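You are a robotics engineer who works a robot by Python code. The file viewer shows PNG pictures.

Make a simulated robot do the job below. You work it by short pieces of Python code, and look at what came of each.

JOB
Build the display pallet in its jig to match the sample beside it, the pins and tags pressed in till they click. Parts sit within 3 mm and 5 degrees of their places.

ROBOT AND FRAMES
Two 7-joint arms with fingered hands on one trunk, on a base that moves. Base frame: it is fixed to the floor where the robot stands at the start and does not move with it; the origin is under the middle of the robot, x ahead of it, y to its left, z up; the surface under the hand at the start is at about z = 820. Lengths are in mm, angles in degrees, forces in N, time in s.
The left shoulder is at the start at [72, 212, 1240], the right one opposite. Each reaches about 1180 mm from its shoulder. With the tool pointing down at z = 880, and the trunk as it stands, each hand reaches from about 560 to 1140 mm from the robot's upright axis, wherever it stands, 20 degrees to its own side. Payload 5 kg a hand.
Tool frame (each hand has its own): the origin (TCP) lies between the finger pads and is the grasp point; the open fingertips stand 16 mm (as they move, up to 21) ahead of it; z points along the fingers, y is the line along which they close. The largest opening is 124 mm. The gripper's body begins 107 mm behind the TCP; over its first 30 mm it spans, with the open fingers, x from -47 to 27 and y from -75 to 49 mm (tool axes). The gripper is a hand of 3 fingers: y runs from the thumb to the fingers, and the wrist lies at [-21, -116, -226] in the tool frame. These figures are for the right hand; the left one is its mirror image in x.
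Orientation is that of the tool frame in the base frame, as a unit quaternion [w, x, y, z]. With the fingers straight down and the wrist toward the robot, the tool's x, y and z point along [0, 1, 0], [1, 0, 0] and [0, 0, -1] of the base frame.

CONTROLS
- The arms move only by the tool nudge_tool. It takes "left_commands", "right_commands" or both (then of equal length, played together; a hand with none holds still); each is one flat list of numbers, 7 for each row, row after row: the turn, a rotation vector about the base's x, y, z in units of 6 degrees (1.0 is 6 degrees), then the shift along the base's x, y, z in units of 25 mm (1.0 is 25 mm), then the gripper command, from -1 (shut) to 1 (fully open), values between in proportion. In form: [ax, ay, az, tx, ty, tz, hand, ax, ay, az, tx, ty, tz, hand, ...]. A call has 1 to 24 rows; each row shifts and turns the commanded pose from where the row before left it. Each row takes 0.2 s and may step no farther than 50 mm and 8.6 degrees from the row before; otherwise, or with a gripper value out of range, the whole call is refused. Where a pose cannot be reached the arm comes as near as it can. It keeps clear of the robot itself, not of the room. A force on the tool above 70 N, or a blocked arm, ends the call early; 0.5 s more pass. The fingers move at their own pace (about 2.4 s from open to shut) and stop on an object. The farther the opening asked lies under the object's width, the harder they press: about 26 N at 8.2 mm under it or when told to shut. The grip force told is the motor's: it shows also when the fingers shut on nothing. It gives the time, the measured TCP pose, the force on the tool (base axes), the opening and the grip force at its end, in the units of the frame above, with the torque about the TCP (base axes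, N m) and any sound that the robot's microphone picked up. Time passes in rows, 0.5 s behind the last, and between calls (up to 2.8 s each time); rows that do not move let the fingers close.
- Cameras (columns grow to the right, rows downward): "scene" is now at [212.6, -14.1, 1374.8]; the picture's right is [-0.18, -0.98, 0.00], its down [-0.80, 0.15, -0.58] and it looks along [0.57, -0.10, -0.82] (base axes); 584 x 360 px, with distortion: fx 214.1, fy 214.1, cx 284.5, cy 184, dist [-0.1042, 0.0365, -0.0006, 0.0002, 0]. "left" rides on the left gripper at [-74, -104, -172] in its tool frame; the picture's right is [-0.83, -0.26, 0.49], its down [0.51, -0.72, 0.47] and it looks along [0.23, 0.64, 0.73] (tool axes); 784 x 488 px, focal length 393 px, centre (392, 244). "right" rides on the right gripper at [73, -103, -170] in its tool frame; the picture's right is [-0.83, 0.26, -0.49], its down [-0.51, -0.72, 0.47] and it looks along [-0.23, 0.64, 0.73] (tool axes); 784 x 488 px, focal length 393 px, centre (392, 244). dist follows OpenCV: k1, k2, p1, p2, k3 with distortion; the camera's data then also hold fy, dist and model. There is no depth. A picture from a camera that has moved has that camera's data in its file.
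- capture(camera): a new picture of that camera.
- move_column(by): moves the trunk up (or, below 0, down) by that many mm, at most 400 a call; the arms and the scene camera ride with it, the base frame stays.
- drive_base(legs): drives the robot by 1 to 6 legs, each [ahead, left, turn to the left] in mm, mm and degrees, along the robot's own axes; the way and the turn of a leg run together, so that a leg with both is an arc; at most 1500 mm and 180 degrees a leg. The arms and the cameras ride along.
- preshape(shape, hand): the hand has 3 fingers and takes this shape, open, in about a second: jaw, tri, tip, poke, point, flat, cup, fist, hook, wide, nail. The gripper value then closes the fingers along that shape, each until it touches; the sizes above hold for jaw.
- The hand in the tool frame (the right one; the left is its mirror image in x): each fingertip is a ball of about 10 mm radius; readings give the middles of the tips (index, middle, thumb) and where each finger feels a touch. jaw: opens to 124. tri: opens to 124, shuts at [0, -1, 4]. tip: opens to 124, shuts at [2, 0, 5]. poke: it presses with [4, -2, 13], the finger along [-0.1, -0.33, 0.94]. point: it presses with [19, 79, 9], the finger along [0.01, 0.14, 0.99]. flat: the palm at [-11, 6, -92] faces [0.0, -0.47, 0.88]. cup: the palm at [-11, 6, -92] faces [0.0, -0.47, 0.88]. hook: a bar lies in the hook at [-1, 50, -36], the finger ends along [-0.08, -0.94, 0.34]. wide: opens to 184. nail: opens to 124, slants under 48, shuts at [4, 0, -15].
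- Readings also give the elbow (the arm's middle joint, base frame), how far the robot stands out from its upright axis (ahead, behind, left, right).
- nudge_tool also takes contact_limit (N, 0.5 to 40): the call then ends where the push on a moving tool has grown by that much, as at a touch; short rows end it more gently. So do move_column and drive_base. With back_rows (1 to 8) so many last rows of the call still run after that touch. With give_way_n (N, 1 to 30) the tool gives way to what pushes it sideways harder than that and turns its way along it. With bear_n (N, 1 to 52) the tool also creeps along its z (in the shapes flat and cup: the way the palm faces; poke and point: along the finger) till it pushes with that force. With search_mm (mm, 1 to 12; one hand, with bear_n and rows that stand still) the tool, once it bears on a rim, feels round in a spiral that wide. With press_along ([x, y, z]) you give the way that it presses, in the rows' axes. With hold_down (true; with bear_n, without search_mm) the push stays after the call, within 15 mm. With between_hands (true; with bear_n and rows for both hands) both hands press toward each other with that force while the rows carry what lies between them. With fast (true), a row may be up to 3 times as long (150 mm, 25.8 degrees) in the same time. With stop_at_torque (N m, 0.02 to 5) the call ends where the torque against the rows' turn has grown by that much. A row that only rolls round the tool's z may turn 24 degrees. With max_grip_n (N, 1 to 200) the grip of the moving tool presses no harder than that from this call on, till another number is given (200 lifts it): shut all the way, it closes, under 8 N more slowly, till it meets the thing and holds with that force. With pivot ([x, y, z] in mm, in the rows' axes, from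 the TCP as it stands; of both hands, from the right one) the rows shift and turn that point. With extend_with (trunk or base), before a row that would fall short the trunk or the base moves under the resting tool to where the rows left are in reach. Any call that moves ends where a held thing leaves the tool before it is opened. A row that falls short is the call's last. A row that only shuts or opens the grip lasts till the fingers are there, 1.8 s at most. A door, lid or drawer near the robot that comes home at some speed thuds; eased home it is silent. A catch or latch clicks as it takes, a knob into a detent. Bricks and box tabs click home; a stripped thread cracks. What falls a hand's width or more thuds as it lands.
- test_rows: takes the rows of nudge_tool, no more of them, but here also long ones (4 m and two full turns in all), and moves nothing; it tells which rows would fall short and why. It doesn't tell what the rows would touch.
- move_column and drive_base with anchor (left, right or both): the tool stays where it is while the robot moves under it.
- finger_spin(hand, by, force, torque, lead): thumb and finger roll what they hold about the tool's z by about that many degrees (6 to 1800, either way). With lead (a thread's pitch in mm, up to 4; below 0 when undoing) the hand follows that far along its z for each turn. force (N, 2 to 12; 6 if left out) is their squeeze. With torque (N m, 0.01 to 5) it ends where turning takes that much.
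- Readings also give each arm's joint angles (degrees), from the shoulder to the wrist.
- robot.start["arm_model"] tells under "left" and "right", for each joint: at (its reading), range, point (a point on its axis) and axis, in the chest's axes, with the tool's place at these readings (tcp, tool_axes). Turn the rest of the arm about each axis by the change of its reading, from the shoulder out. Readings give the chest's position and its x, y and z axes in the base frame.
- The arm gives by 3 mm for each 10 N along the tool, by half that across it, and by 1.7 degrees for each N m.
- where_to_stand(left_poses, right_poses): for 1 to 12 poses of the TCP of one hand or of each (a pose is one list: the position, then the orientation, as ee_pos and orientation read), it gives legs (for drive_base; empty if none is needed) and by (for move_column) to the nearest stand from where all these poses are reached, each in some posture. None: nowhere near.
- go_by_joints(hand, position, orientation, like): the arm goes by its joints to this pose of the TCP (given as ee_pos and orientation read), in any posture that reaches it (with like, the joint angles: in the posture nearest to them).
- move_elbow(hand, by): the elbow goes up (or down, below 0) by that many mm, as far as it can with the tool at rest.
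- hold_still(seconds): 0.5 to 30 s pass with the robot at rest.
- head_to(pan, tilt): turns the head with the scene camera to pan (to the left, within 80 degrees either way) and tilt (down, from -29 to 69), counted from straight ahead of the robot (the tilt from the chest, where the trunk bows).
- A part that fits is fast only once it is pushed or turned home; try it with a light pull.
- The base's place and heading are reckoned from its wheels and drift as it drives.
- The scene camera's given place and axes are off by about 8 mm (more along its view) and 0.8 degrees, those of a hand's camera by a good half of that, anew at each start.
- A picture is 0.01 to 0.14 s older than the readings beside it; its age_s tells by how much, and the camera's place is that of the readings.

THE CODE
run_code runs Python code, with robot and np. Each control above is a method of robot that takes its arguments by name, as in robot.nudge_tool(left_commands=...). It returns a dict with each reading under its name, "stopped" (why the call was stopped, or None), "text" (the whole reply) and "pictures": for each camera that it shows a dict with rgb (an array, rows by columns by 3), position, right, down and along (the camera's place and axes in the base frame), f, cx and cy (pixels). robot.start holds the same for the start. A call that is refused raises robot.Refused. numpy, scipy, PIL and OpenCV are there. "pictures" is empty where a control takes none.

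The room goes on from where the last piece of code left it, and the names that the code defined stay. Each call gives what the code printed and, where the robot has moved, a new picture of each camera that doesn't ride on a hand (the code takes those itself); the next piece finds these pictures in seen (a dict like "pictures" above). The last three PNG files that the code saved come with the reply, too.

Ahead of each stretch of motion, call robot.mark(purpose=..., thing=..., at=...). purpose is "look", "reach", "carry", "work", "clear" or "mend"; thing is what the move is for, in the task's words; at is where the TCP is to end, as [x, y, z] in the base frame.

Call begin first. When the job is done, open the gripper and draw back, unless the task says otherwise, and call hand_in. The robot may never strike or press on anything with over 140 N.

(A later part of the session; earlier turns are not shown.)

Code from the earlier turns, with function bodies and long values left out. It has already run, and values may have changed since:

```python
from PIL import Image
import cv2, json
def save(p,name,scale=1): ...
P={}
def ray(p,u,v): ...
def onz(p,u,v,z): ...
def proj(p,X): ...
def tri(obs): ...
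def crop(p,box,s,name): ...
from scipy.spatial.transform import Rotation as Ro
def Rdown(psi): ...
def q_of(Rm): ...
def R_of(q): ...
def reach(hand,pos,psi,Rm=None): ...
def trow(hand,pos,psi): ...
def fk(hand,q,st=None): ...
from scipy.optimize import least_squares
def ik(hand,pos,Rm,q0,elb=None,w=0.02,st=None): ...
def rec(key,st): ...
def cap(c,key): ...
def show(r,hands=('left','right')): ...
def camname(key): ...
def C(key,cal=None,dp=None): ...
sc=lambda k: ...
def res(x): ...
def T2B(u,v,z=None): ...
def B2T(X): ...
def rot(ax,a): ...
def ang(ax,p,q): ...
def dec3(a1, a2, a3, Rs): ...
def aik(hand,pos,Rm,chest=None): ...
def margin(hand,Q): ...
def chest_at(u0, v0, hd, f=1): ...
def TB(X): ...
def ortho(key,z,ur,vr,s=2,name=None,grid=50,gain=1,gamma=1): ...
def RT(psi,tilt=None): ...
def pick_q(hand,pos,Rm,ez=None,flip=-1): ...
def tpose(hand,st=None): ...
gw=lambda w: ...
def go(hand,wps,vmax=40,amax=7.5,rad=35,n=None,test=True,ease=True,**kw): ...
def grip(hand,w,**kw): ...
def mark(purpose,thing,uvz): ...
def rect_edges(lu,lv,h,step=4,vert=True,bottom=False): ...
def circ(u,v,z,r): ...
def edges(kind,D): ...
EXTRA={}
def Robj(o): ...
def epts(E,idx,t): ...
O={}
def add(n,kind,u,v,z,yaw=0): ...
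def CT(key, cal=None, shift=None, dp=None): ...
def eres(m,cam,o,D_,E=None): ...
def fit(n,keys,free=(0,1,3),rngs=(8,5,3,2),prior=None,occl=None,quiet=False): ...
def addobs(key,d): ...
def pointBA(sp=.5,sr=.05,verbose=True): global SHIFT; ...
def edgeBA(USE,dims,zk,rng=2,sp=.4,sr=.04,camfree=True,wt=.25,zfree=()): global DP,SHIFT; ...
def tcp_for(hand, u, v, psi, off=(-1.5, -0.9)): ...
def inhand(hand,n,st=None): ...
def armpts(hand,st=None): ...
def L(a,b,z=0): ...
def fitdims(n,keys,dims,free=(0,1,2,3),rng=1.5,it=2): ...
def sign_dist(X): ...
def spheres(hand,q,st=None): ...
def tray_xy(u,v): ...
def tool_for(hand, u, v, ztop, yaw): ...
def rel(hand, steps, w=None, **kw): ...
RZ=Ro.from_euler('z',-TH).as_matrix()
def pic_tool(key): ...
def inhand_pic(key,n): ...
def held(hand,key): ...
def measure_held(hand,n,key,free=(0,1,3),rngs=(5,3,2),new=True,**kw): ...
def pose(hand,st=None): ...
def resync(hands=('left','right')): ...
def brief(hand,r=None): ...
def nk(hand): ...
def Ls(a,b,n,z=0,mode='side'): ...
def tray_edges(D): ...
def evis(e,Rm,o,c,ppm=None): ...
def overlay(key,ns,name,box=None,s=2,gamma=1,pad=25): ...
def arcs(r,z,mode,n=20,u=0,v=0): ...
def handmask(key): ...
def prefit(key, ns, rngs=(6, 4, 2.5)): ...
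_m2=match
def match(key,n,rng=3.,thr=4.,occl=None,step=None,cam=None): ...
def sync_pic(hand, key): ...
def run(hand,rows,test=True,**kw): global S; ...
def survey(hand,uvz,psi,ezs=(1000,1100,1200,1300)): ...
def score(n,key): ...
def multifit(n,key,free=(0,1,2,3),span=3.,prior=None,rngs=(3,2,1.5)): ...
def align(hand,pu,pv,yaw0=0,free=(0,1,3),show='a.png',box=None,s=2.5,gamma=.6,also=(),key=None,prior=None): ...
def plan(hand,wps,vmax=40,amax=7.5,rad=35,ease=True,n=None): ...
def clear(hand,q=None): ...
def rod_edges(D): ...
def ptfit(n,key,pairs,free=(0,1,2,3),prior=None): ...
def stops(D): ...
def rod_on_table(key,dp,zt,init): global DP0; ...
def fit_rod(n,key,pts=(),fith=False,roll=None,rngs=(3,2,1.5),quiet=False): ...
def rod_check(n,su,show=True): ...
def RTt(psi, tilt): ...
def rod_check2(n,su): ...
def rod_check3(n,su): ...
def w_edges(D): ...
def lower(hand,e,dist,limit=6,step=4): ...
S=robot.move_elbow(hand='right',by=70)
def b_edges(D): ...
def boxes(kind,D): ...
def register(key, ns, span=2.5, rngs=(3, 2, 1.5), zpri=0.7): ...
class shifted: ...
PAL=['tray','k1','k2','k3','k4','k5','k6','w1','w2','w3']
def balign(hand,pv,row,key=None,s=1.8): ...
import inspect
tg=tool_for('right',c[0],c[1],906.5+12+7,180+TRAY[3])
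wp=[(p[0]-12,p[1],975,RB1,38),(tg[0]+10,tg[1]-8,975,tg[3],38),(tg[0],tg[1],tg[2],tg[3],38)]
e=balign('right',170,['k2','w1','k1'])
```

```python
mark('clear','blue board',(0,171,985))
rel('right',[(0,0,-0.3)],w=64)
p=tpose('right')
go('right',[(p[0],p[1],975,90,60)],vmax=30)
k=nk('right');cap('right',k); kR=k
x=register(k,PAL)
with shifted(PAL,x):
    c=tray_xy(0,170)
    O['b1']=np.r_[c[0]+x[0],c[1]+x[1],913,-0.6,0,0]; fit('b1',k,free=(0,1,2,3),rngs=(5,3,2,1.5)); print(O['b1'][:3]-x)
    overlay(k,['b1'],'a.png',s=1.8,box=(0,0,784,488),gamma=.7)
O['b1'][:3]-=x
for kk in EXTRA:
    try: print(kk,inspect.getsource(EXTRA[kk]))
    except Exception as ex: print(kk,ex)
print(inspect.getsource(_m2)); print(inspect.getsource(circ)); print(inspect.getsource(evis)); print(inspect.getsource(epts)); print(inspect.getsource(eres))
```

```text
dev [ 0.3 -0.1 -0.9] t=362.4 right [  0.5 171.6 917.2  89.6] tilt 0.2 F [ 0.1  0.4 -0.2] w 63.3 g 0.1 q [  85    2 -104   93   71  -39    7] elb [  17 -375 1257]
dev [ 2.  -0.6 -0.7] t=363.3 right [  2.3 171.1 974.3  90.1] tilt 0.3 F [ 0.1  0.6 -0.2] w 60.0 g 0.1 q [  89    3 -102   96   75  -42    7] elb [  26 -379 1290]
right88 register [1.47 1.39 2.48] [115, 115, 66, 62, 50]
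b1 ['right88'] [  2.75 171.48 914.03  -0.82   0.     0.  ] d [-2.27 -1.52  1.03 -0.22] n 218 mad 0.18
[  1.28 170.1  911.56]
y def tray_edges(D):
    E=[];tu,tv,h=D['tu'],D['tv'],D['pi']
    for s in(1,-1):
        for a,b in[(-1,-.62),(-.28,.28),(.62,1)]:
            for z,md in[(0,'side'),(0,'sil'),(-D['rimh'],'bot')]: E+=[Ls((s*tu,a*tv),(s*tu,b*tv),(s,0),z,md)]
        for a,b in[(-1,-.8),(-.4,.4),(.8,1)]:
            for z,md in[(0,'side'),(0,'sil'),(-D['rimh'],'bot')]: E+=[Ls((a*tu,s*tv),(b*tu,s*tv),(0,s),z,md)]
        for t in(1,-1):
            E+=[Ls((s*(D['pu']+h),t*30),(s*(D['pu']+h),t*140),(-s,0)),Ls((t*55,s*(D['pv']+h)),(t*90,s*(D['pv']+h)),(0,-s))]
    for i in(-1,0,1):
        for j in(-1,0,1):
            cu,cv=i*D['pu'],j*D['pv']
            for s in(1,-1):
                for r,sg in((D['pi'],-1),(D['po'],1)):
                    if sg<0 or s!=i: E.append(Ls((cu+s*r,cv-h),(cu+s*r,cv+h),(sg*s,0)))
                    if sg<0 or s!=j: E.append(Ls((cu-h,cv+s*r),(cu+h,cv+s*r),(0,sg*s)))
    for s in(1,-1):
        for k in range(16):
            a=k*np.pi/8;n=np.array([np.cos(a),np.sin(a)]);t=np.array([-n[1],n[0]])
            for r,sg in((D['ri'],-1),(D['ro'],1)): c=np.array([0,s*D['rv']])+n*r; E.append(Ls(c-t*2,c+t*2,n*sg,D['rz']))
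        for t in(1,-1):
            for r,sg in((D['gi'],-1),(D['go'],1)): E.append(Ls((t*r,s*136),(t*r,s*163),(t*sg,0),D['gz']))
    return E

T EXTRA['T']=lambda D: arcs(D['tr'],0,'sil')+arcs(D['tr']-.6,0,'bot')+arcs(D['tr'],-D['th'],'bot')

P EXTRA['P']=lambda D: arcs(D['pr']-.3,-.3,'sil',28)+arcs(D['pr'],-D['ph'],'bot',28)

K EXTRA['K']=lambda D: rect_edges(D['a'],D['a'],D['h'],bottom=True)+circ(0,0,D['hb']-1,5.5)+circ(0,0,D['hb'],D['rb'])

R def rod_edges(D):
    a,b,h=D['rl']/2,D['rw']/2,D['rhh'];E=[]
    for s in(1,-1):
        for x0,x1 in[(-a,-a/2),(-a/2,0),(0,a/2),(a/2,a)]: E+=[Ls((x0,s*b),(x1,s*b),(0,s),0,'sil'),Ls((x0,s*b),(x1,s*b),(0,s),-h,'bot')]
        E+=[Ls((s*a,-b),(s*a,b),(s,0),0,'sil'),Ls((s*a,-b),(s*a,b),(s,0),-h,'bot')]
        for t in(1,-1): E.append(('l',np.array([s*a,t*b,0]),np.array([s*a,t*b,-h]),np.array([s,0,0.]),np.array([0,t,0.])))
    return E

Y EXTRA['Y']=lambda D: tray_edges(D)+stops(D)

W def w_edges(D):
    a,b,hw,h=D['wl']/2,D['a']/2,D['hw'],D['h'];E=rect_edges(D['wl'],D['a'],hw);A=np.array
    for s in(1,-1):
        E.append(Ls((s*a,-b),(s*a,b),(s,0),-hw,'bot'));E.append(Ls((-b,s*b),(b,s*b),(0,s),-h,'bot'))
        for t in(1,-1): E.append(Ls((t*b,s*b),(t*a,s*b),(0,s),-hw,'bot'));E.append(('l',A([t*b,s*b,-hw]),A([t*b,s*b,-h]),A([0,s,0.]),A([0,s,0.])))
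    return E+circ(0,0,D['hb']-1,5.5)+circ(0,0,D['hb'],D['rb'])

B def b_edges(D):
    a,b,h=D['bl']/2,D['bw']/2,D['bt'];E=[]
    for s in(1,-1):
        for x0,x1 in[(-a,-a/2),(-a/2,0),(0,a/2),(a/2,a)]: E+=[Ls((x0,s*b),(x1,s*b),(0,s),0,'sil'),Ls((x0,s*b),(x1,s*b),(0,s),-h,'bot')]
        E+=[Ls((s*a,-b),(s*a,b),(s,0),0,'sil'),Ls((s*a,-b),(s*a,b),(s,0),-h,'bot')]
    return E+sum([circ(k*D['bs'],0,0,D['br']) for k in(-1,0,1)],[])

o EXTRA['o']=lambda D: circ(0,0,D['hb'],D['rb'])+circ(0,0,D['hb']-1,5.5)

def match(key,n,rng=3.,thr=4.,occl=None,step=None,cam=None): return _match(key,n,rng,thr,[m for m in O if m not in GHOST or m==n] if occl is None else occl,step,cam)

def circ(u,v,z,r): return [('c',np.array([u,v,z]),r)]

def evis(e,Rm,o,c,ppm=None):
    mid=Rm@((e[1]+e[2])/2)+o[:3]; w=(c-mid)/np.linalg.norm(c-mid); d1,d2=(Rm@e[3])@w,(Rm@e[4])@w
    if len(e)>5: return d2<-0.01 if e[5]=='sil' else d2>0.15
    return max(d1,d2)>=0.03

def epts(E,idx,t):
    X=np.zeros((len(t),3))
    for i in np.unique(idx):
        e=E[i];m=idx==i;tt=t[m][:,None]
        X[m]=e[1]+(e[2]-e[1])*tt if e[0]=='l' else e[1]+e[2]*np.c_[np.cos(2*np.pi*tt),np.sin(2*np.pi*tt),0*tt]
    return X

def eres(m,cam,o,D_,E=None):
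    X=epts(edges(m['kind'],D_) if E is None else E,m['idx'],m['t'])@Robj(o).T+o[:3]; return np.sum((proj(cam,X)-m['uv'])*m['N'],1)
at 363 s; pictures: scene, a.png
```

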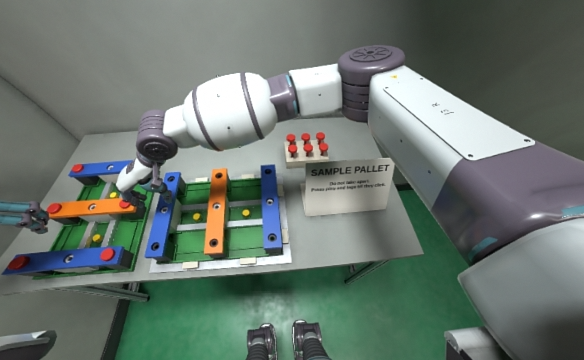

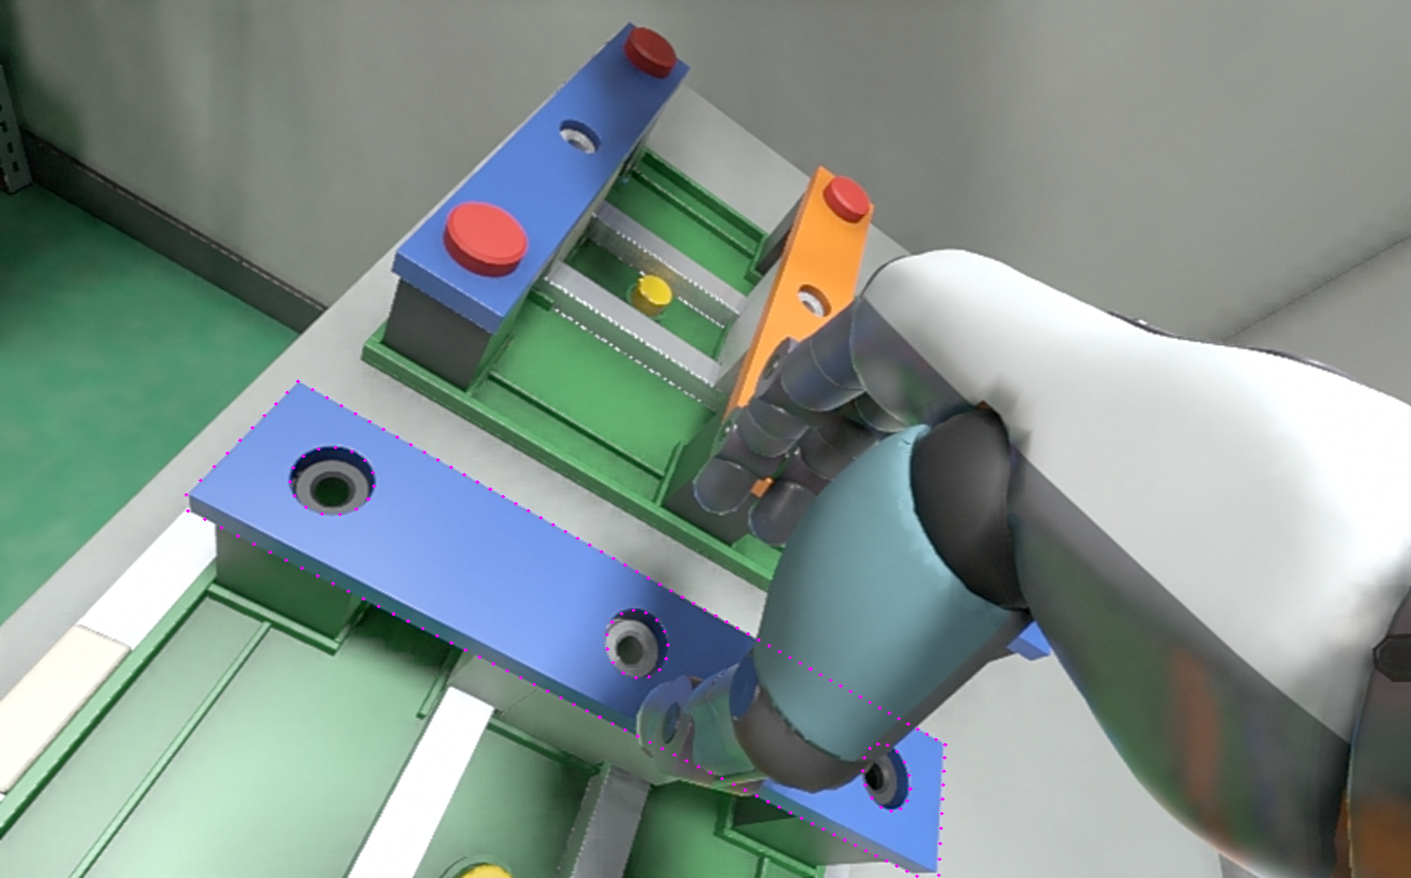

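```python
def pin_hover(n,psi=45,dz=38): 
    o=O[n];xy=tcp_for('right',o[0],o[1],psi,off=(-3,0.5)); return (xy[0],xy[1],o[2]+dz)
h=pin_hover('p4'); mark('reach','pin',(h[0],h[1],912))
go('right',[(h[0]-12,h[1]+18,985,46,46),(*h,45,46)],vmax=48,rad=30)
print(clear('right'))
k=nk('right');cap('right',k)
PINS=['p1','p2','p3','p4','p5','p6']
for n in PINS: fit(n,k,free=(0,1,2),rngs=(5,3,2,1.5),prior=[.05,.05,.2])
print(pic_tool(k)[0],inhand_pic(k,'p4')[0])
overlay(k,PINS,'a.png',s=3,box=(250,200,680,488),gamma=.7)
overlay(k,PINS,'b.png',s=1.5,box=(0,0,784,488),gamma=.7)
```

```text
dev [-0.8  0.7  1.9] t=366.4 right [ 279.4 -270.3  951.6   45.2] tilt 0.1 F [ 0.4  0.  -0.7] w 46.6 g 0.0 q [  89   41 -101   92   75  -37   11] elb [ -71 -679 1311]
{'sign': 158, 'cam_sign': 135, 'sample': 584, 'pallet': 210}
p1 ['right89'] [ 222.82 -273.36  911.01   -6.71    0.      0.  ] d [ 0.12 -1.27 -0.67] n 49 mad 0.07
p2 ['right89'] [ 222.46 -333.47  910.36   -5.38    0.      0.  ] d [ 0.42 -1.48 -1.32] n 19 mad 0.07
p3 no match
p4 ['right89'] [ 282.69 -274.01  911.2     6.21    0.      0.  ] d [-0.01 -1.27 -0.48] n 38 mad 0.09
p5 ['right89'] [ 281.98 -334.04  911.17    5.77    0.      0.  ] d [-0.1  -1.44 -0.51] n 36 mad 0.10
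p6 no match
[ 280.15 -271.82  951.13] [-3.35  0.3  39.93]
at 366 s; pictures: scene, a.png, b.png
```

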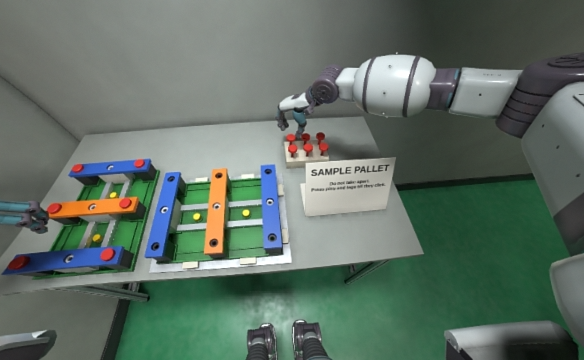

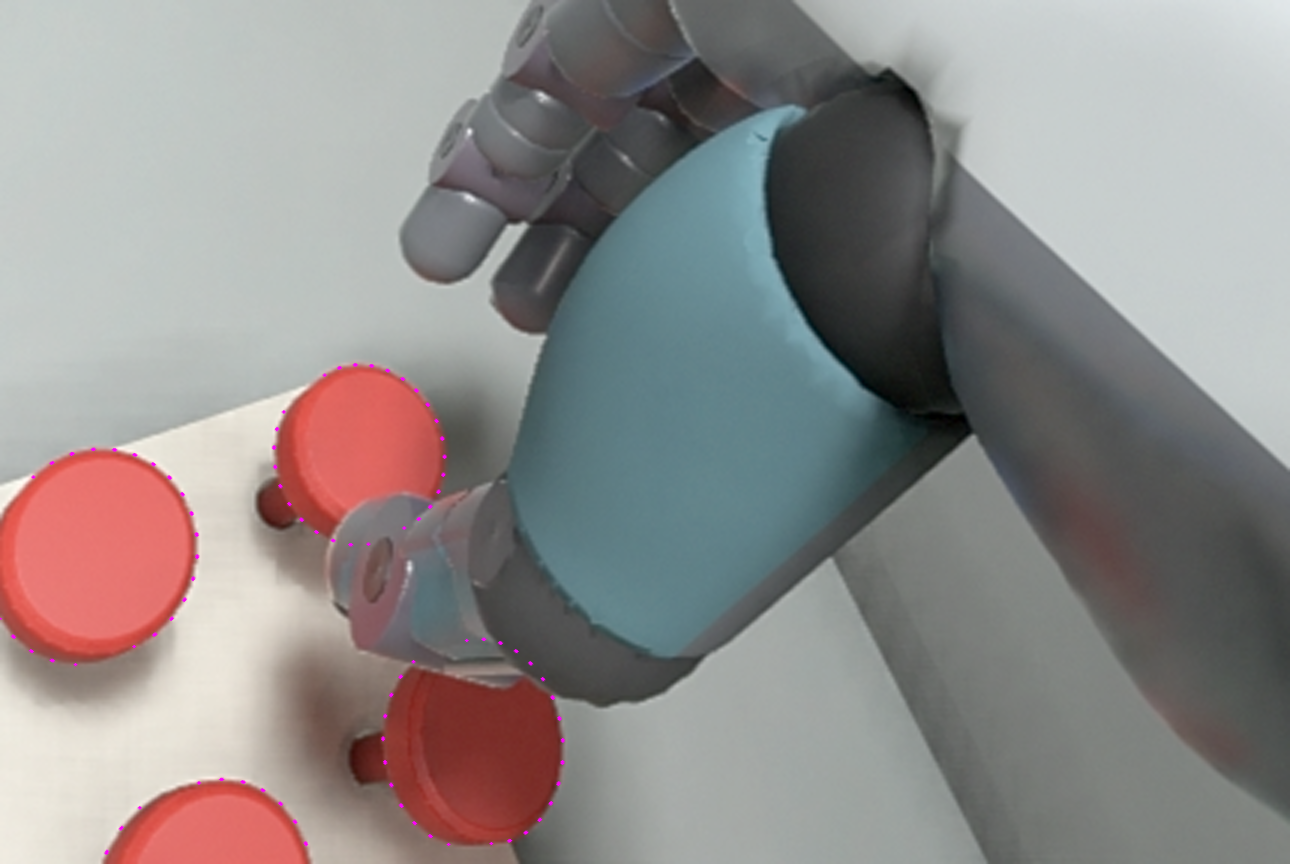

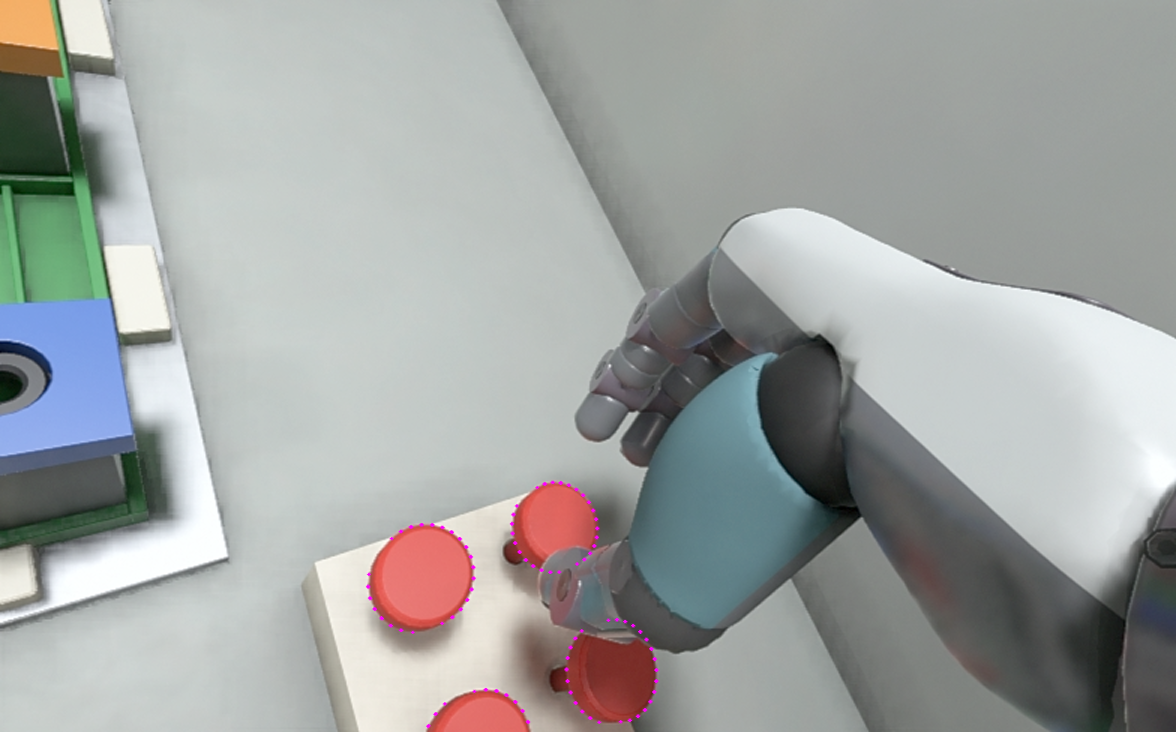

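```python
t=inhand_pic(k,'p4')[0]; Rt=pic_tool(k)[1]; d=Rt@(t-np.array([-3,0.3,1.0])); print(d)
rel('right',[tuple(d*f) for f in(.25,.35,.25,.15)],w=42)
k=nk('right');cap('right',k)
for n in ['p4']: fit(n,k,free=(0,1,2),rngs=(5,3,2,1.5),prior=[.05,.05,.2])
print(pic_tool(k)[0],inhand_pic(k,'p4')[0]); print(S['right_fingertips'])
overlay(k,['p4'],'a.png',s=3,box=(250,200,680,488),gamma=.7)
```

```text
[  0.2   -0.29 -38.93]
dev [0.2 0.7 0.6] t=367.7 right [ 280.3 -270.3  912.    45.2] tilt 0.2 F [-0.5 -0.6  0. ] w 42.9 g 0.1 q [  87   40 -102   90   73  -34   12] elb [ -70 -674 1290]
p4 ['right90'] [ 283.75 -273.27  910.77    6.21    0.      0.  ] d [ 1.06  0.74 -0.43] n 31 mad 0.11
[ 278.59 -271.15  911.79] [-5.15  2.14  1.03]
[[7.8, 30.2, 5.2], [-14.5, 31.7, 4.6], [0.5, -32.4, 2.8]]
at 368 s; pictures: scene, a.png
```

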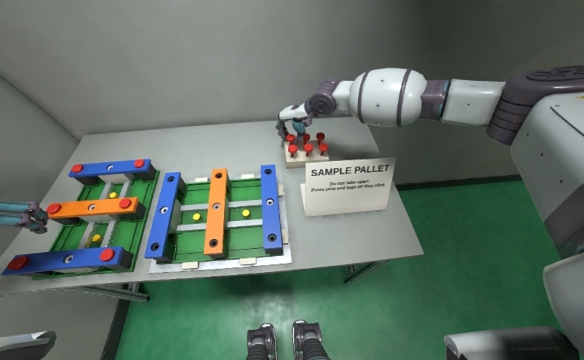

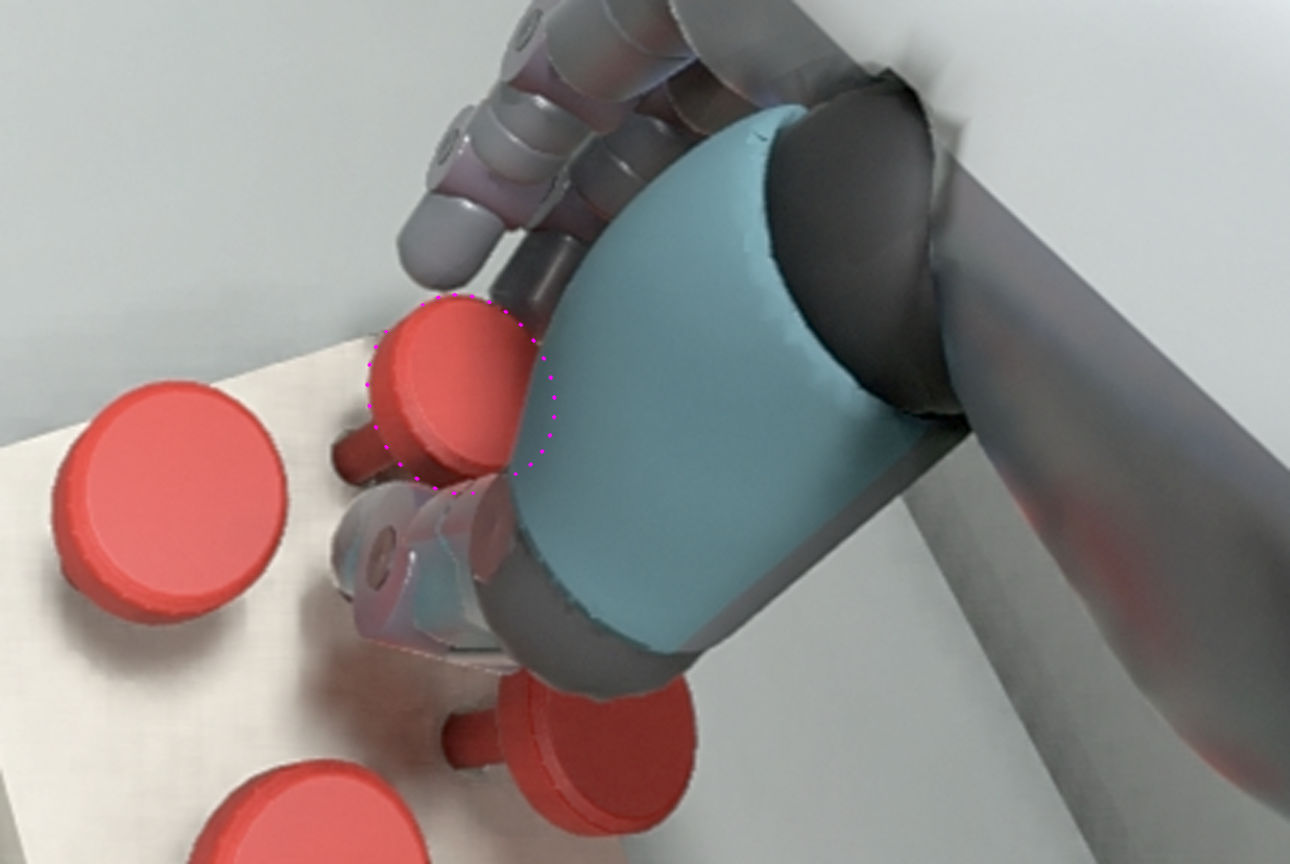

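```python
t=inhand_pic(k,'p4')[0]; Rt=pic_tool(k)[1]; d=Rt@(t-np.array([-3,0.8,0.0])); print(d)
rel('right',[tuple(d*.8)],w=35)
grip('right',16)
k=nk('right');cap('right',k)
fit('p4',k,free=(0,1,2),rngs=(5,3,2,1.5),prior=[.05,.05,.2])
print(pic_tool(k)[0],inhand_pic(k,'p4')[0]); print(S['right_fingertips'])
overlay(k,['p4'],'a.png',s=3,box=(250,200,680,488),gamma=.7)
```

```text
[ 2.47 -0.57 -1.03]
dev [-2.  -1.2 -0.2] t=368.3 right [ 280.1 -272.4  910.6   45.2] tilt 0.2 F [ 0.2 -0.9  0.4] w 39.6 g 13.0 q [  86   40 -102   90   74  -34   11] elb [ -68 -674 1287]
dev [-1.4 -0.9 -0. ] t=369.3 right [ 280.  -272.5  910.7   45.2] tilt 0.2 F [-0.1 -0.2 -0.1] w 31.1 g 18.0 q [  86   40 -102   90   74  -34   11] elb [ -68 -674 1287]
    right_touch: [[5.2, 19.0, 4.0], [-11.6, 17.8, 4.5], [-0.5, -15.2, 4.1]]
p4 ['right91'] [ 287.75 -271.26  909.51    6.21    0.      0.  ] d [ 4.    2.01 -1.26] n 28 mad 0.09
[ 280.31 -271.29  910.91] [-5.25  5.27  1.39]
[[7.9, 25.1, 4.2], [-15.7, 24.4, 4.4], [-0.6, -22.1, 3.2]]
at 369 s; pictures: scene, a.png
```

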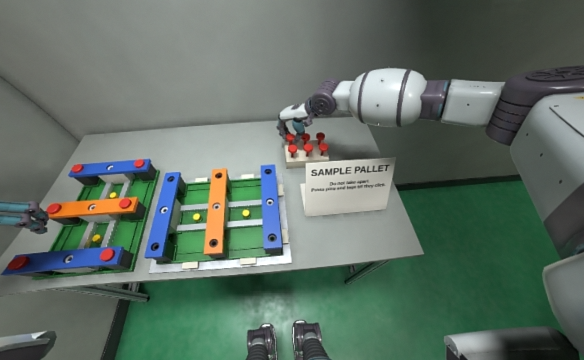

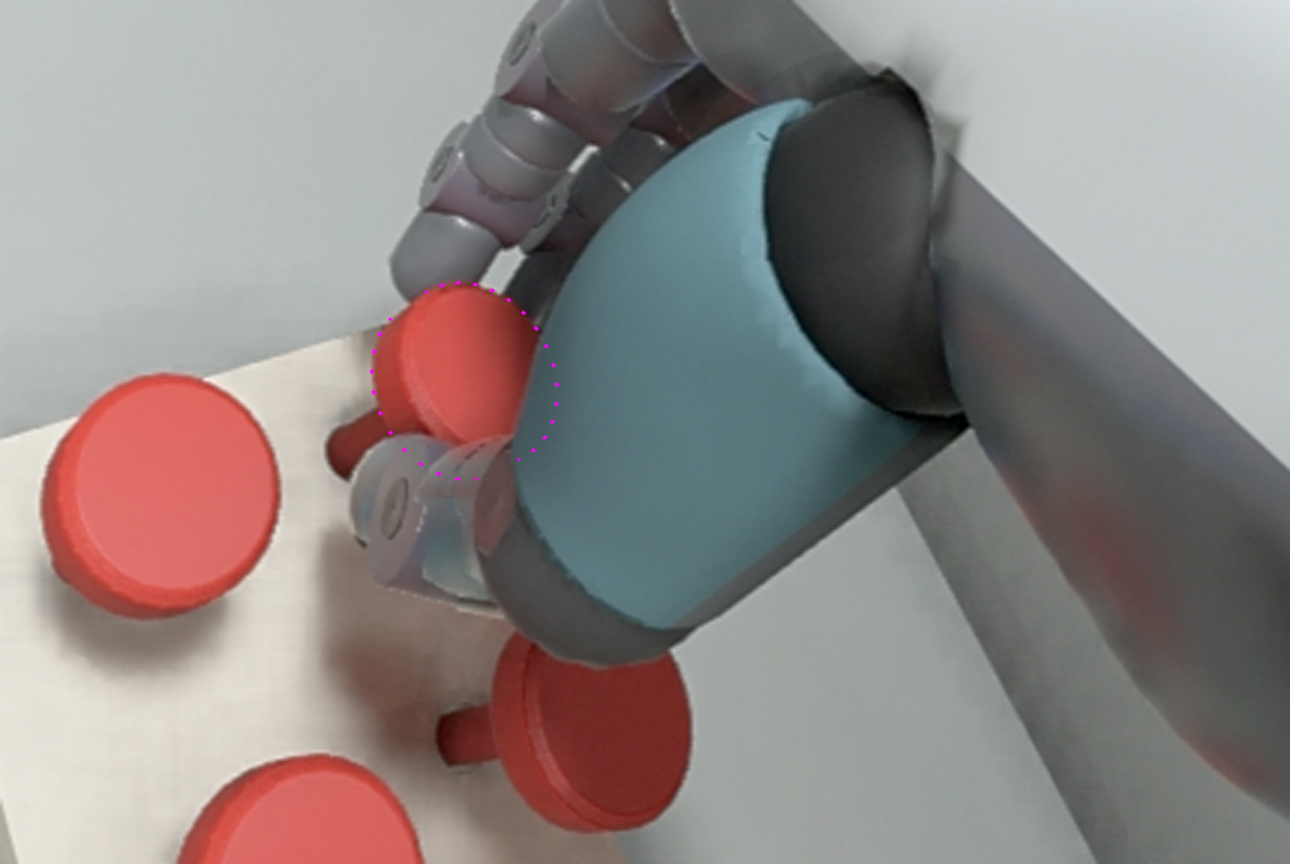

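```python
tgt=tray_xy(120,170)
mark('carry','pin',(tgt[0],tgt[1],940))
rel('right',[(-1.5,-1.2,2),(0,0,8),(0,0,16),(0,0,24),(0,0,26),(0,0,12)])
k=nk('right');cap('right',k);kp=k
cap('left','L'+k);cap('scene','S'+k)
print(S['right_fingertips'])
a=cv2.resize(P[k]['rgb'][290:430,300:460],None,fx=6,fy=6,interpolation=cv2.INTER_CUBIC); Image.fromarray(a).save('a.png')
Image.fromarray(cv2.resize(P['L'+k]['rgb'],None,fx=1.5,fy=1.5,interpolation=cv2.INTER_CUBIC)).save('b.png')
Image.fromarray(cv2.resize(P['S'+k]['rgb'][80:180,260:360],None,fx=8,fy=8,interpolation=cv2.INTER_CUBIC)).save('c.png')
```

```text
dev [-0.2  2.1 -0.1] t=371.0 right [ 279.2 -271.1  998.6   45.2] tilt 0.2 F [ 0.2 -0.9 -0.8] w 31.7 g 18.5 q [  92   42 -100   95   77  -40   12] elb [ -77 -688 1328]
    right_touch: [[5.4, 19.5, 3.8], [-10.8, 19.1, 4.0], [-1.1, -15.6, 3.1]]
[[9.4, 25.4, 4.2], [-14.8, 24.7, 4.2], [0.8, -22.0, 2.2]]
at 371 s; pictures: scene, a.png, b.png, c.png
```

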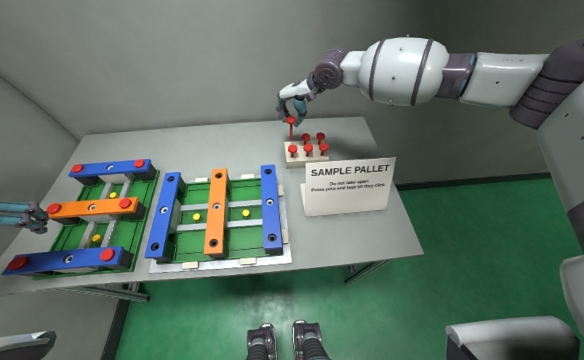

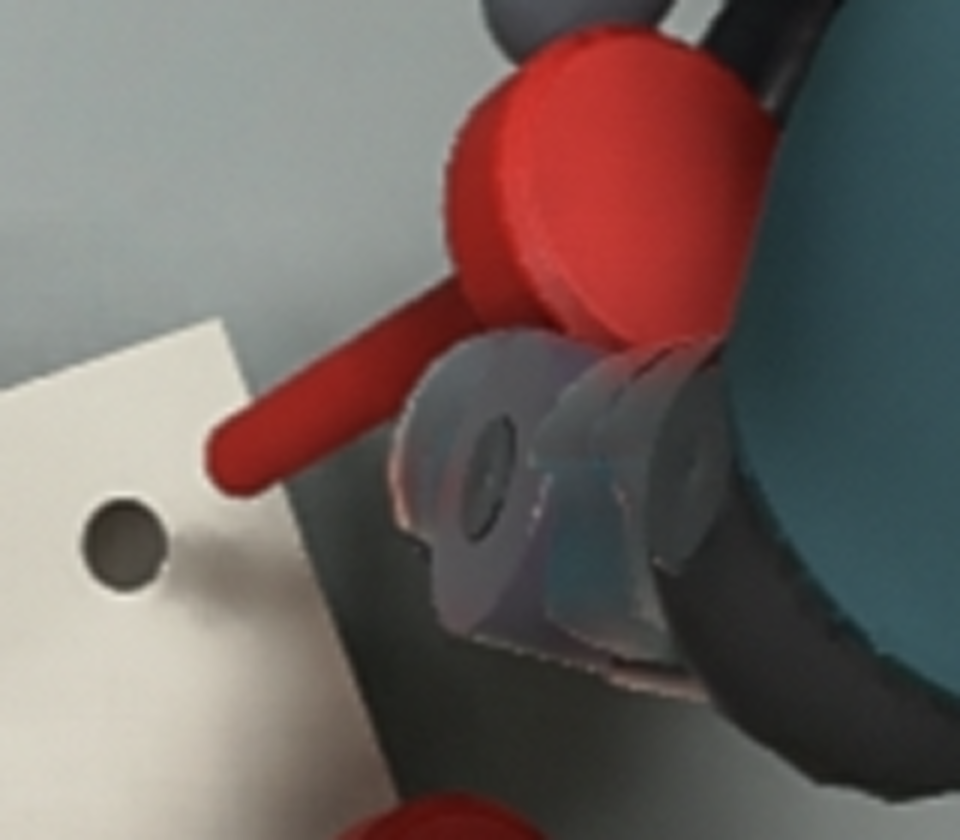

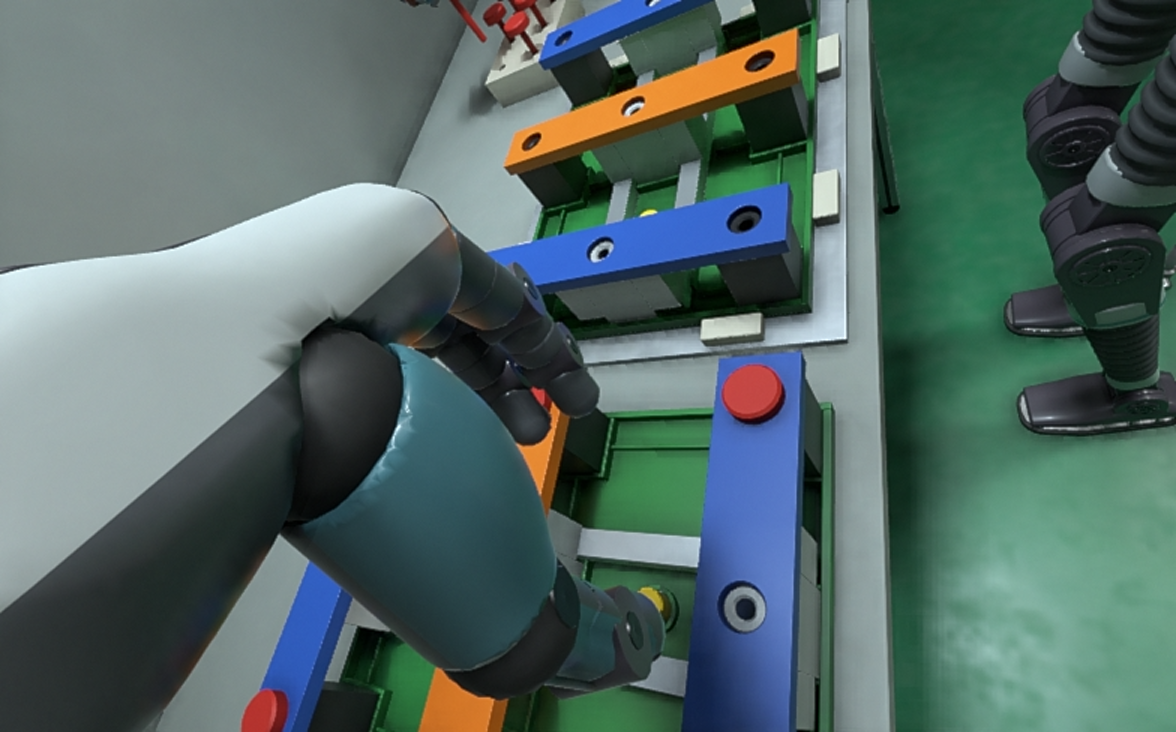

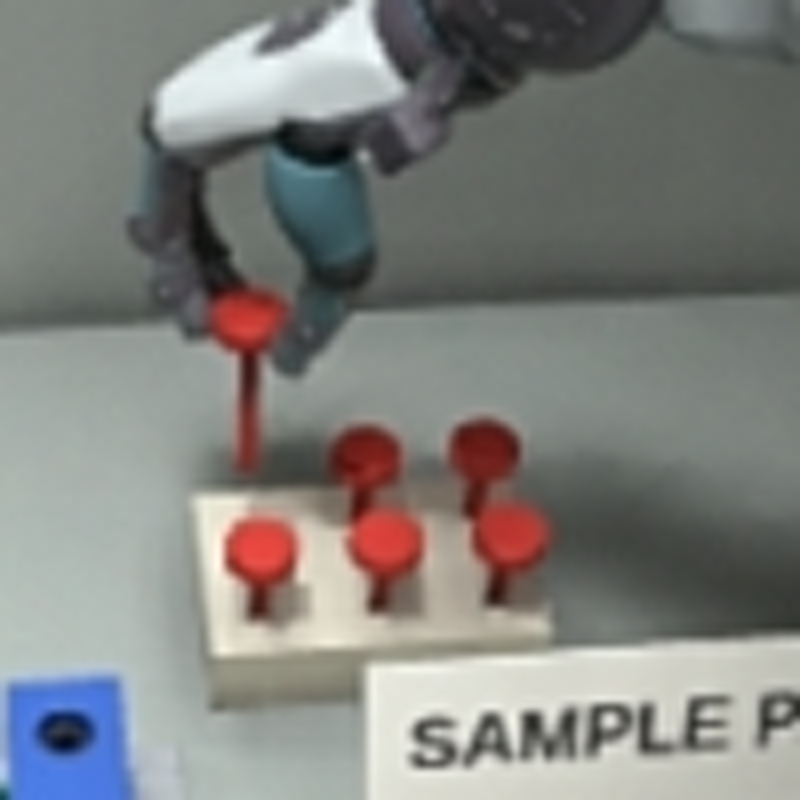

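```python
from scipy.ndimage import map_coordinates
cap('left','l'+kp);cap('scene','s'+kp)
PD=dict(R=18.,h=9.8,rs=4.6,L=90.,ct=1.0,cr=1.0)
def pin_axis(o): return Ro.from_rotvec([o[3],o[4],0],degrees=True).as_matrix()
def pin_sil(o,cam,PD,spec=None):
    # o: top centre xyz, rx, ry. Silhouette points and outward directions
    Rm=pin_axis(o);c=Rm.T@(cam['position']-o[:3]);a0=np.arctan2(c[1],c[0]);dist=np.hypot(c[0],c[1])
    if spec is None:
        spec=[('top',a) for a in np.radians(np.arange(95,266,7))]+[('bot',a) for a in np.radians(np.arange(-80,81,7))]
        spec+=[('sh',s,f) for s in(1,-1) for f in np.linspace(.15,.95,22)]+[('tip',a) for a in np.radians(np.arange(-66,67,12))]
    X=[];N=[]
    for s in spec:
        if s[0]=='sh':
            a=a0+s[1]*np.arccos(PD['rs']/dist);n=np.array([np.cos(a),np.sin(a),0]);X.append(n*PD['rs']+[0,0,-s[2]*PD['L']]);N.append([0,0,1.])
        else:
            a=a0+s[1];n=np.array([np.cos(a),np.sin(a),0]);r,z={'top':(PD['R']-.3,-.3),'bot':(PD['R'],-PD['h']),'tip':(PD['rs'],-PD['L']+PD['ct'])}[s[0]]
            X.append(n*r+[0,0,z]);N.append([-n[1],n[0],0])
    X=np.array(X);ax=X*[0,0,1];f=lambda Y:proj(cam,Y@Rm.T+o[:3]);uv=f(X);t=f(X+np.array(N)*.1)-uv;t/=np.linalg.norm(t,axis=1)[:,None]
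    n=np.c_[-t[:,1],t[:,0]];n*=np.sign(np.sum(n*(uv-f(ax)),1))[:,None]
    return spec,uv,n
def head_hull(o,cam,PD):
    a=np.linspace(0,2*np.pi,40);X=np.vstack([np.c_[PD['R']*np.cos(a),PD['R']*np.sin(a),0*a+z] for z in(0,-PD['h'])]);return cv2.convexHull(proj(cam,X@pin_axis(o).T+o[:3]).astype(np.float32))
HANDMASK=np.array([(433,300),(424,322),(419,344),(400,346),(392,343),(380,343),(370,349),(363,362),(362,378),(372,400),(420,420),(520,420),(520,300)],np.float32)
def pin_match(key,o,PD,rng,cam):
    spec,uv,n=pin_sil(o,cam,PD);im=P[key]['rgb'].astype(float);red=im[...,0]-(im[...,1]+im[...,2])/2; hh=head_hull(o,cam,PD);out=[]
    ppm=cam['f']/np.linalg.norm(cam['position']-o[:3]);inw=min(2.2,PD['rs']*ppm)
    for s,p,nn in zip(spec,uv,n):
        if not(4<p[0]<im.shape[1]-4 and 4<p[1]<im.shape[0]-4): continue
        if s[0] in('sh','tip') and cv2.pointPolygonTest(hh,tuple(map(float,p)),True)>-2: continue
        if camname(key)=='right' and cv2.pointPolygonTest(HANDMASK,tuple(map(float,p)),True)>-1.5: continue
        ts=np.arange(-rng-inw,rng+2.5+.01,.1);Q=p+ts[:,None]*nn-.5;smp=lambda I:map_coordinates(I,[Q[:,1],Q[:,0]],order=1,mode='nearest');v=smp(red);Rr=smp(im[...,0]);Gg=smp(im[...,1])
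        g=np.convolve(v,np.r_[-np.ones(7),0,np.ones(7)]/7,'same');g[:8]=0;g[-8:]=0;g[np.abs(ts)>rng]=0;i=np.argmax(g)
        i0=max(0,i-int(inw*10));i1=min(len(ts)-1,i+22);vi,vo=v[i0],v[i1]
        if vi-vo<22 or Rr[i0]<1.6*Gg[i0] or Rr[i1]>1.5*Gg[i1]+12 and vo>.5*vi: continue
        seg=v[i0:i1+1];te=ts[i0]+.1*np.sum(np.clip((seg[:-1]+seg[1:])/2-vo,0,vi-vo))/(vi-vo)
        out.append((s,p+te*nn,nn))
    return out
def pin_res(m,o,PD,cam):
    _,uv,_=pin_sil(o,cam,PD,[a[0] for a in m]);return np.sum((uv-np.array([a[1] for a in m]))*np.array([a[2] for a in m]),1)
def pin_fit(keys,o,dims=(),rngs=(5,3,2,1.5),prior=(.02,.02,.02,.02,.02),o0=None,quiet=False,shifts=None):
    # first key anchors the place; the others get a free shift in the picture and a free width
    o=np.array(o,float);o0=o.copy() if o0 is None else o0;base={k:CT(k) for k in keys};sh=np.zeros((len(keys),3)) if shifts is None else np.array(shifts,float)
    def cam(i,sh): c=dict(base[keys[i]]);c['cx']=c['cx']+sh[i,0];c['cy']=c['cy']+sh[i,1];return c
    for rg in rngs:
        ms=[pin_match(k,o,PD,rg,cam(i,sh)) for i,k in enumerate(keys)]
        def un(x):
            pd=dict(PD);pd.update(zip(dims,x[5:5+len(dims)]));return x[:5],pd,np.vstack([np.zeros((1,3)),x[5+len(dims):].reshape(-1,3)])
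        def f(x):
            o_,pd,s_=un(x);return np.concatenate([pin_res(m,o_,pd,cam(i,s_))+s_[i,2] for i,m in enumerate(ms) if m]+[(o_-o0)*prior,s_.ravel()*.1,(x[5:5+len(dims)]-[PD[d] for d in dims])*.02])
        s=least_squares(f,np.r_[o,[PD[d] for d in dims],sh[1:].ravel()],loss='cauchy',f_scale=max(.3,rg/6));o,pd,sh=un(s.x);PD.update(pd)
    if not quiet: print('pin',o.round(2),{d:round(PD[d],2) for d in dims},'n',[len(m) for m in ms],'mad %.2f'%np.median(np.abs(s.fun)),'shifts',sh[1:].round(1).tolist())
    pin_fit.ms=ms;pin_fit.cams=[cam(i,sh) for i in range(len(keys))];pin_fit.keys=keys;pin_fit.o=o;pin_fit.sh=sh
    return o
def pin_show(name='a.png',size=620,extra=None):
    ims=[]
    for k,m,c in zip(pin_fit.keys,pin_fit.ms,pin_fit.cams):
        _,uv,_=pin_sil(pin_fit.o,c,PD);ce=(uv.min(0)+uv.max(0))/2;r=int((uv.max(0)-uv.min(0)).max()*.62+6);x0,y0=int(ce[0])-r,int(ce[1])-r
        im=cv2.copyMakeBorder(P[k]['rgb'],200,200,200,200,cv2.BORDER_CONSTANT)[y0+200:y0+200+2*r,x0+200:x0+200+2*r];s=size/(2*r)
        im=cv2.resize((255*(im/255.)**.75).astype(np.uint8),(size,size),interpolation=cv2.INTER_CUBIC)
        pts=[(p,(0,255,255)) for p in uv]+[(a[1],(255,255,0)) for a in m]
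        if extra is not None: pts+=[(p,(255,0,255)) for p in proj(c,extra)]
        for p,col in pts: q=(p-[x0,y0])*s-.5;cv2.circle(im,(int(q[0]*16),int(q[1]*16)),22,col,-1,cv2.LINE_AA,4)
        ims.append(im)
    Image.fromarray(np.hstack(ims)).save(name)
pt,Rt=pic_tool(kp);o=np.r_[pt+Rt@[-4,3,-1],0,0]
for L in(75,80,85,90):
    PD['L']=L;print(L,proj(CT(kp),o[:3]-[0,0,L]),proj(CT('s'+kp),o[:3]-[0,0,L]),proj(CT('l'+kp),o[:3]-[0,0,L]))
print(proj(CT('s'+kp),o[:3]))
```

```text
75 [353.74 359.03] [290.55 134.07] [315.95  20.77]
80 [350.8  360.86] [290.51 135.01] [317.46  22.88]
85 [347.93 362.65] [290.47 135.94] [318.97  24.98]
90 [345.14 364.39] [290.43 136.87] [320.46  27.05]
[291.14 118.79]
at 371 s; pictures: none, as the robot has not moved
```

```python
PD['L']=92.
o1=pin_fit([kp,'s'+kp,'l'+kp],o+[0,0,0,0,2.5],dims=('L','rs','h'),rngs=(6,4,2.5,1.5),prior=(.3,.3,.3,.02,.02));pin_show(size=500)
print('in hand',Rt.T@(o1[:3]-pt),'tip z',(o1[:3]+pin_axis(o1)@[0,0,-PD['L']]))
```

```text
pin [ 284.61 -271.27  999.62    0.01    2.29] {'L': np.float64(92.13), 'rs': np.float64(4.68), 'h': np.float64(8.42)} n [55, 92, 40] mad 0.18 shifts [[0.3, 0.5, 0.2], [0.9, -0.1, -0.0]]
in hand [-3.83  2.92 -1.94] tip z [ 280.93 -271.26  907.56]
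at 371 s; pictures: a.png
```

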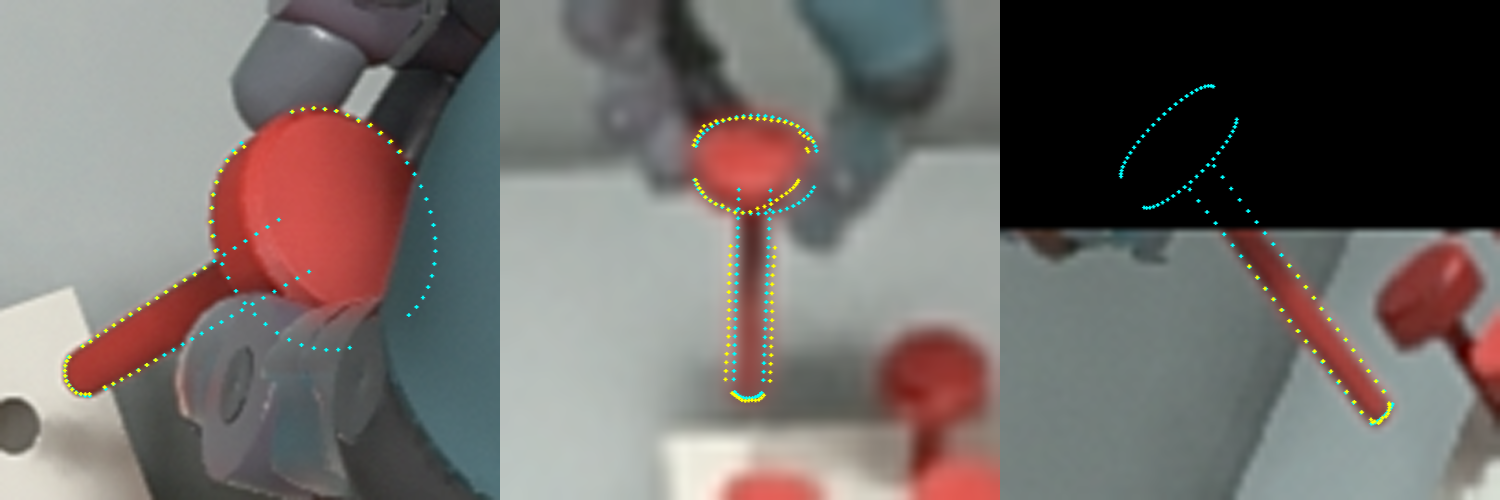

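```python
PH={}
def pin_store(key,o):
    pt,Rt=pic_tool(key);PH['t']=Rt.T@(o[:3]-pt);PH['a']=Rt.T@pin_axis(o)[:,2]
def pin_pred(key):
    pt,Rt=pic_tool(key);a=Rt@PH['a'];return np.r_[pt+Rt@PH['t'],np.degrees(-a[1]),np.degrees(a[0])]
def pin_tool(u,v,ztip,psi):
    Rb=RT(psi);Rt=RZ@Rb;a=Rt@PH['a'];ax=np.cross(a,[0,0,1.]);Rc=Ro.from_rotvec(ax/max(np.linalg.norm(ax),1e-9)*np.arcsin(np.linalg.norm(ax))).as_matrix();Rt=Rc@Rt
    return (*(np.array([u,v,ztip+PD['L']])-Rt@PH['t']),RZ.T@Rt)
pin_store(kp,o1);print(PH,pin_pred(kp))
hole='k2';c=O[hole];tg=pin_tool(c[0],c[1],920,55);print(tg[:3])
p=tpose('right')
wp=[(p[0]-15,p[1]+15,1040,None,16),(tg[0]+12,tg[1]-12,1036,tg[3],16),(*tg,16)]
rows=plan('right',wp,48,7,25,True,None); print(len(rows))
t=robot.test_rows(right_commands=[float(x) for x in np.array(rows)[:24].ravel()]);print(t['text'][:300])
```

```text
{'t': array([-3.83,  2.92, -1.94]), 'a': array([-0.03,  0.03, -1.  ])} [ 284.61 -271.27  999.62    0.01    2.29]
(np.float64(-122.64734431783172), np.float64(171.3486031137468), np.float64(1009.9954421737549))
15
every row is in reach
right fingertips at the last pose, as now bent (base frame): [[465.0, 255.0, 1006.0], [488.0, 246.0, 1007.0], [455.0, 208.0, 1007.0]]
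at 371 s; pictures: scene
```

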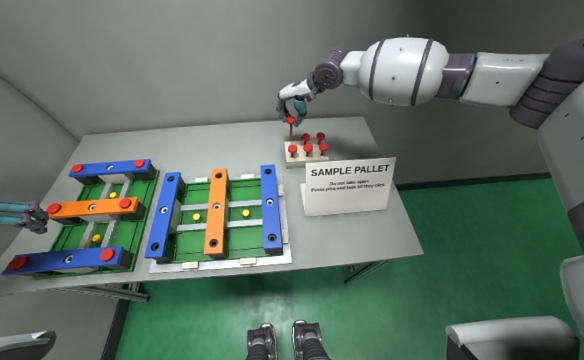

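```python
mark('carry','pin',(tg[0],tg[1],935))
go('right',wp,vmax=48,amax=7,rad=25)
def shots():
    k=nk('right');cap('right',k);cap('left','l'+k);cap('scene','s'+k);return k
k=shots()
o1=pin_fit([k,'s'+k,'l'+k],pin_pred(k),dims=('L',),rngs=(5,3,2,1.5),prior=(.3,.3,.3,.02,.02))
a=np.linspace(0,2*np.pi,30);ring=lambda c,r,z:np.c_[c[0]+r*np.cos(a),c[1]+r*np.sin(a),0*a+z]
pin_show(size=500,extra=np.vstack([ring(c,5.5,905.4),ring(c,10.75,906.4),ring(c,12.5,912.5)]))
pt,Rt=pic_tool(k);print('in hand',Rt.T@(o1[:3]-pt),Rt.T@pin_axis(o1)[:,2],'tip',(o1[:3]+pin_axis(o1)@[0,0,-PD['L']]),c)
Image.fromarray(cv2.resize(P[k]['rgb'],None,fx=1.5,fy=1.5,interpolation=cv2.INTER_CUBIC)).save('b.png')
```

```text
dev [0.5 1.4 0.3] t=374.4 right [-122.1  172.8 1010.3   54.8] tilt 2.0 F [-0.5  0.5 -0.4] w 28.5 g 18.3 q [ 81  -2 -97 117  36 -77  68] elb [   9 -338 1228]
    right_touch: [[4.2, 17.8, 4.9], [-11.2, 18.3, 4.2], [-0.7, -14.8, 3.8]]
pin [-119.13  171.61 1013.33    0.96    0.66] {'L': np.float64(90.83)} n [56, 31, 63] mad 0.20 shifts [[1.2, 0.7, 0.4], [0.3, 2.4, 0.4]]
in hand [-3.52  1.23 -2.55] [-0.04  0.02 -1.  ] tip [-120.18  173.13  922.52] [-117.92  171.53  898.88   -0.62    0.      0.  ]
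at 374 s; pictures: scene, a.png, b.png
```

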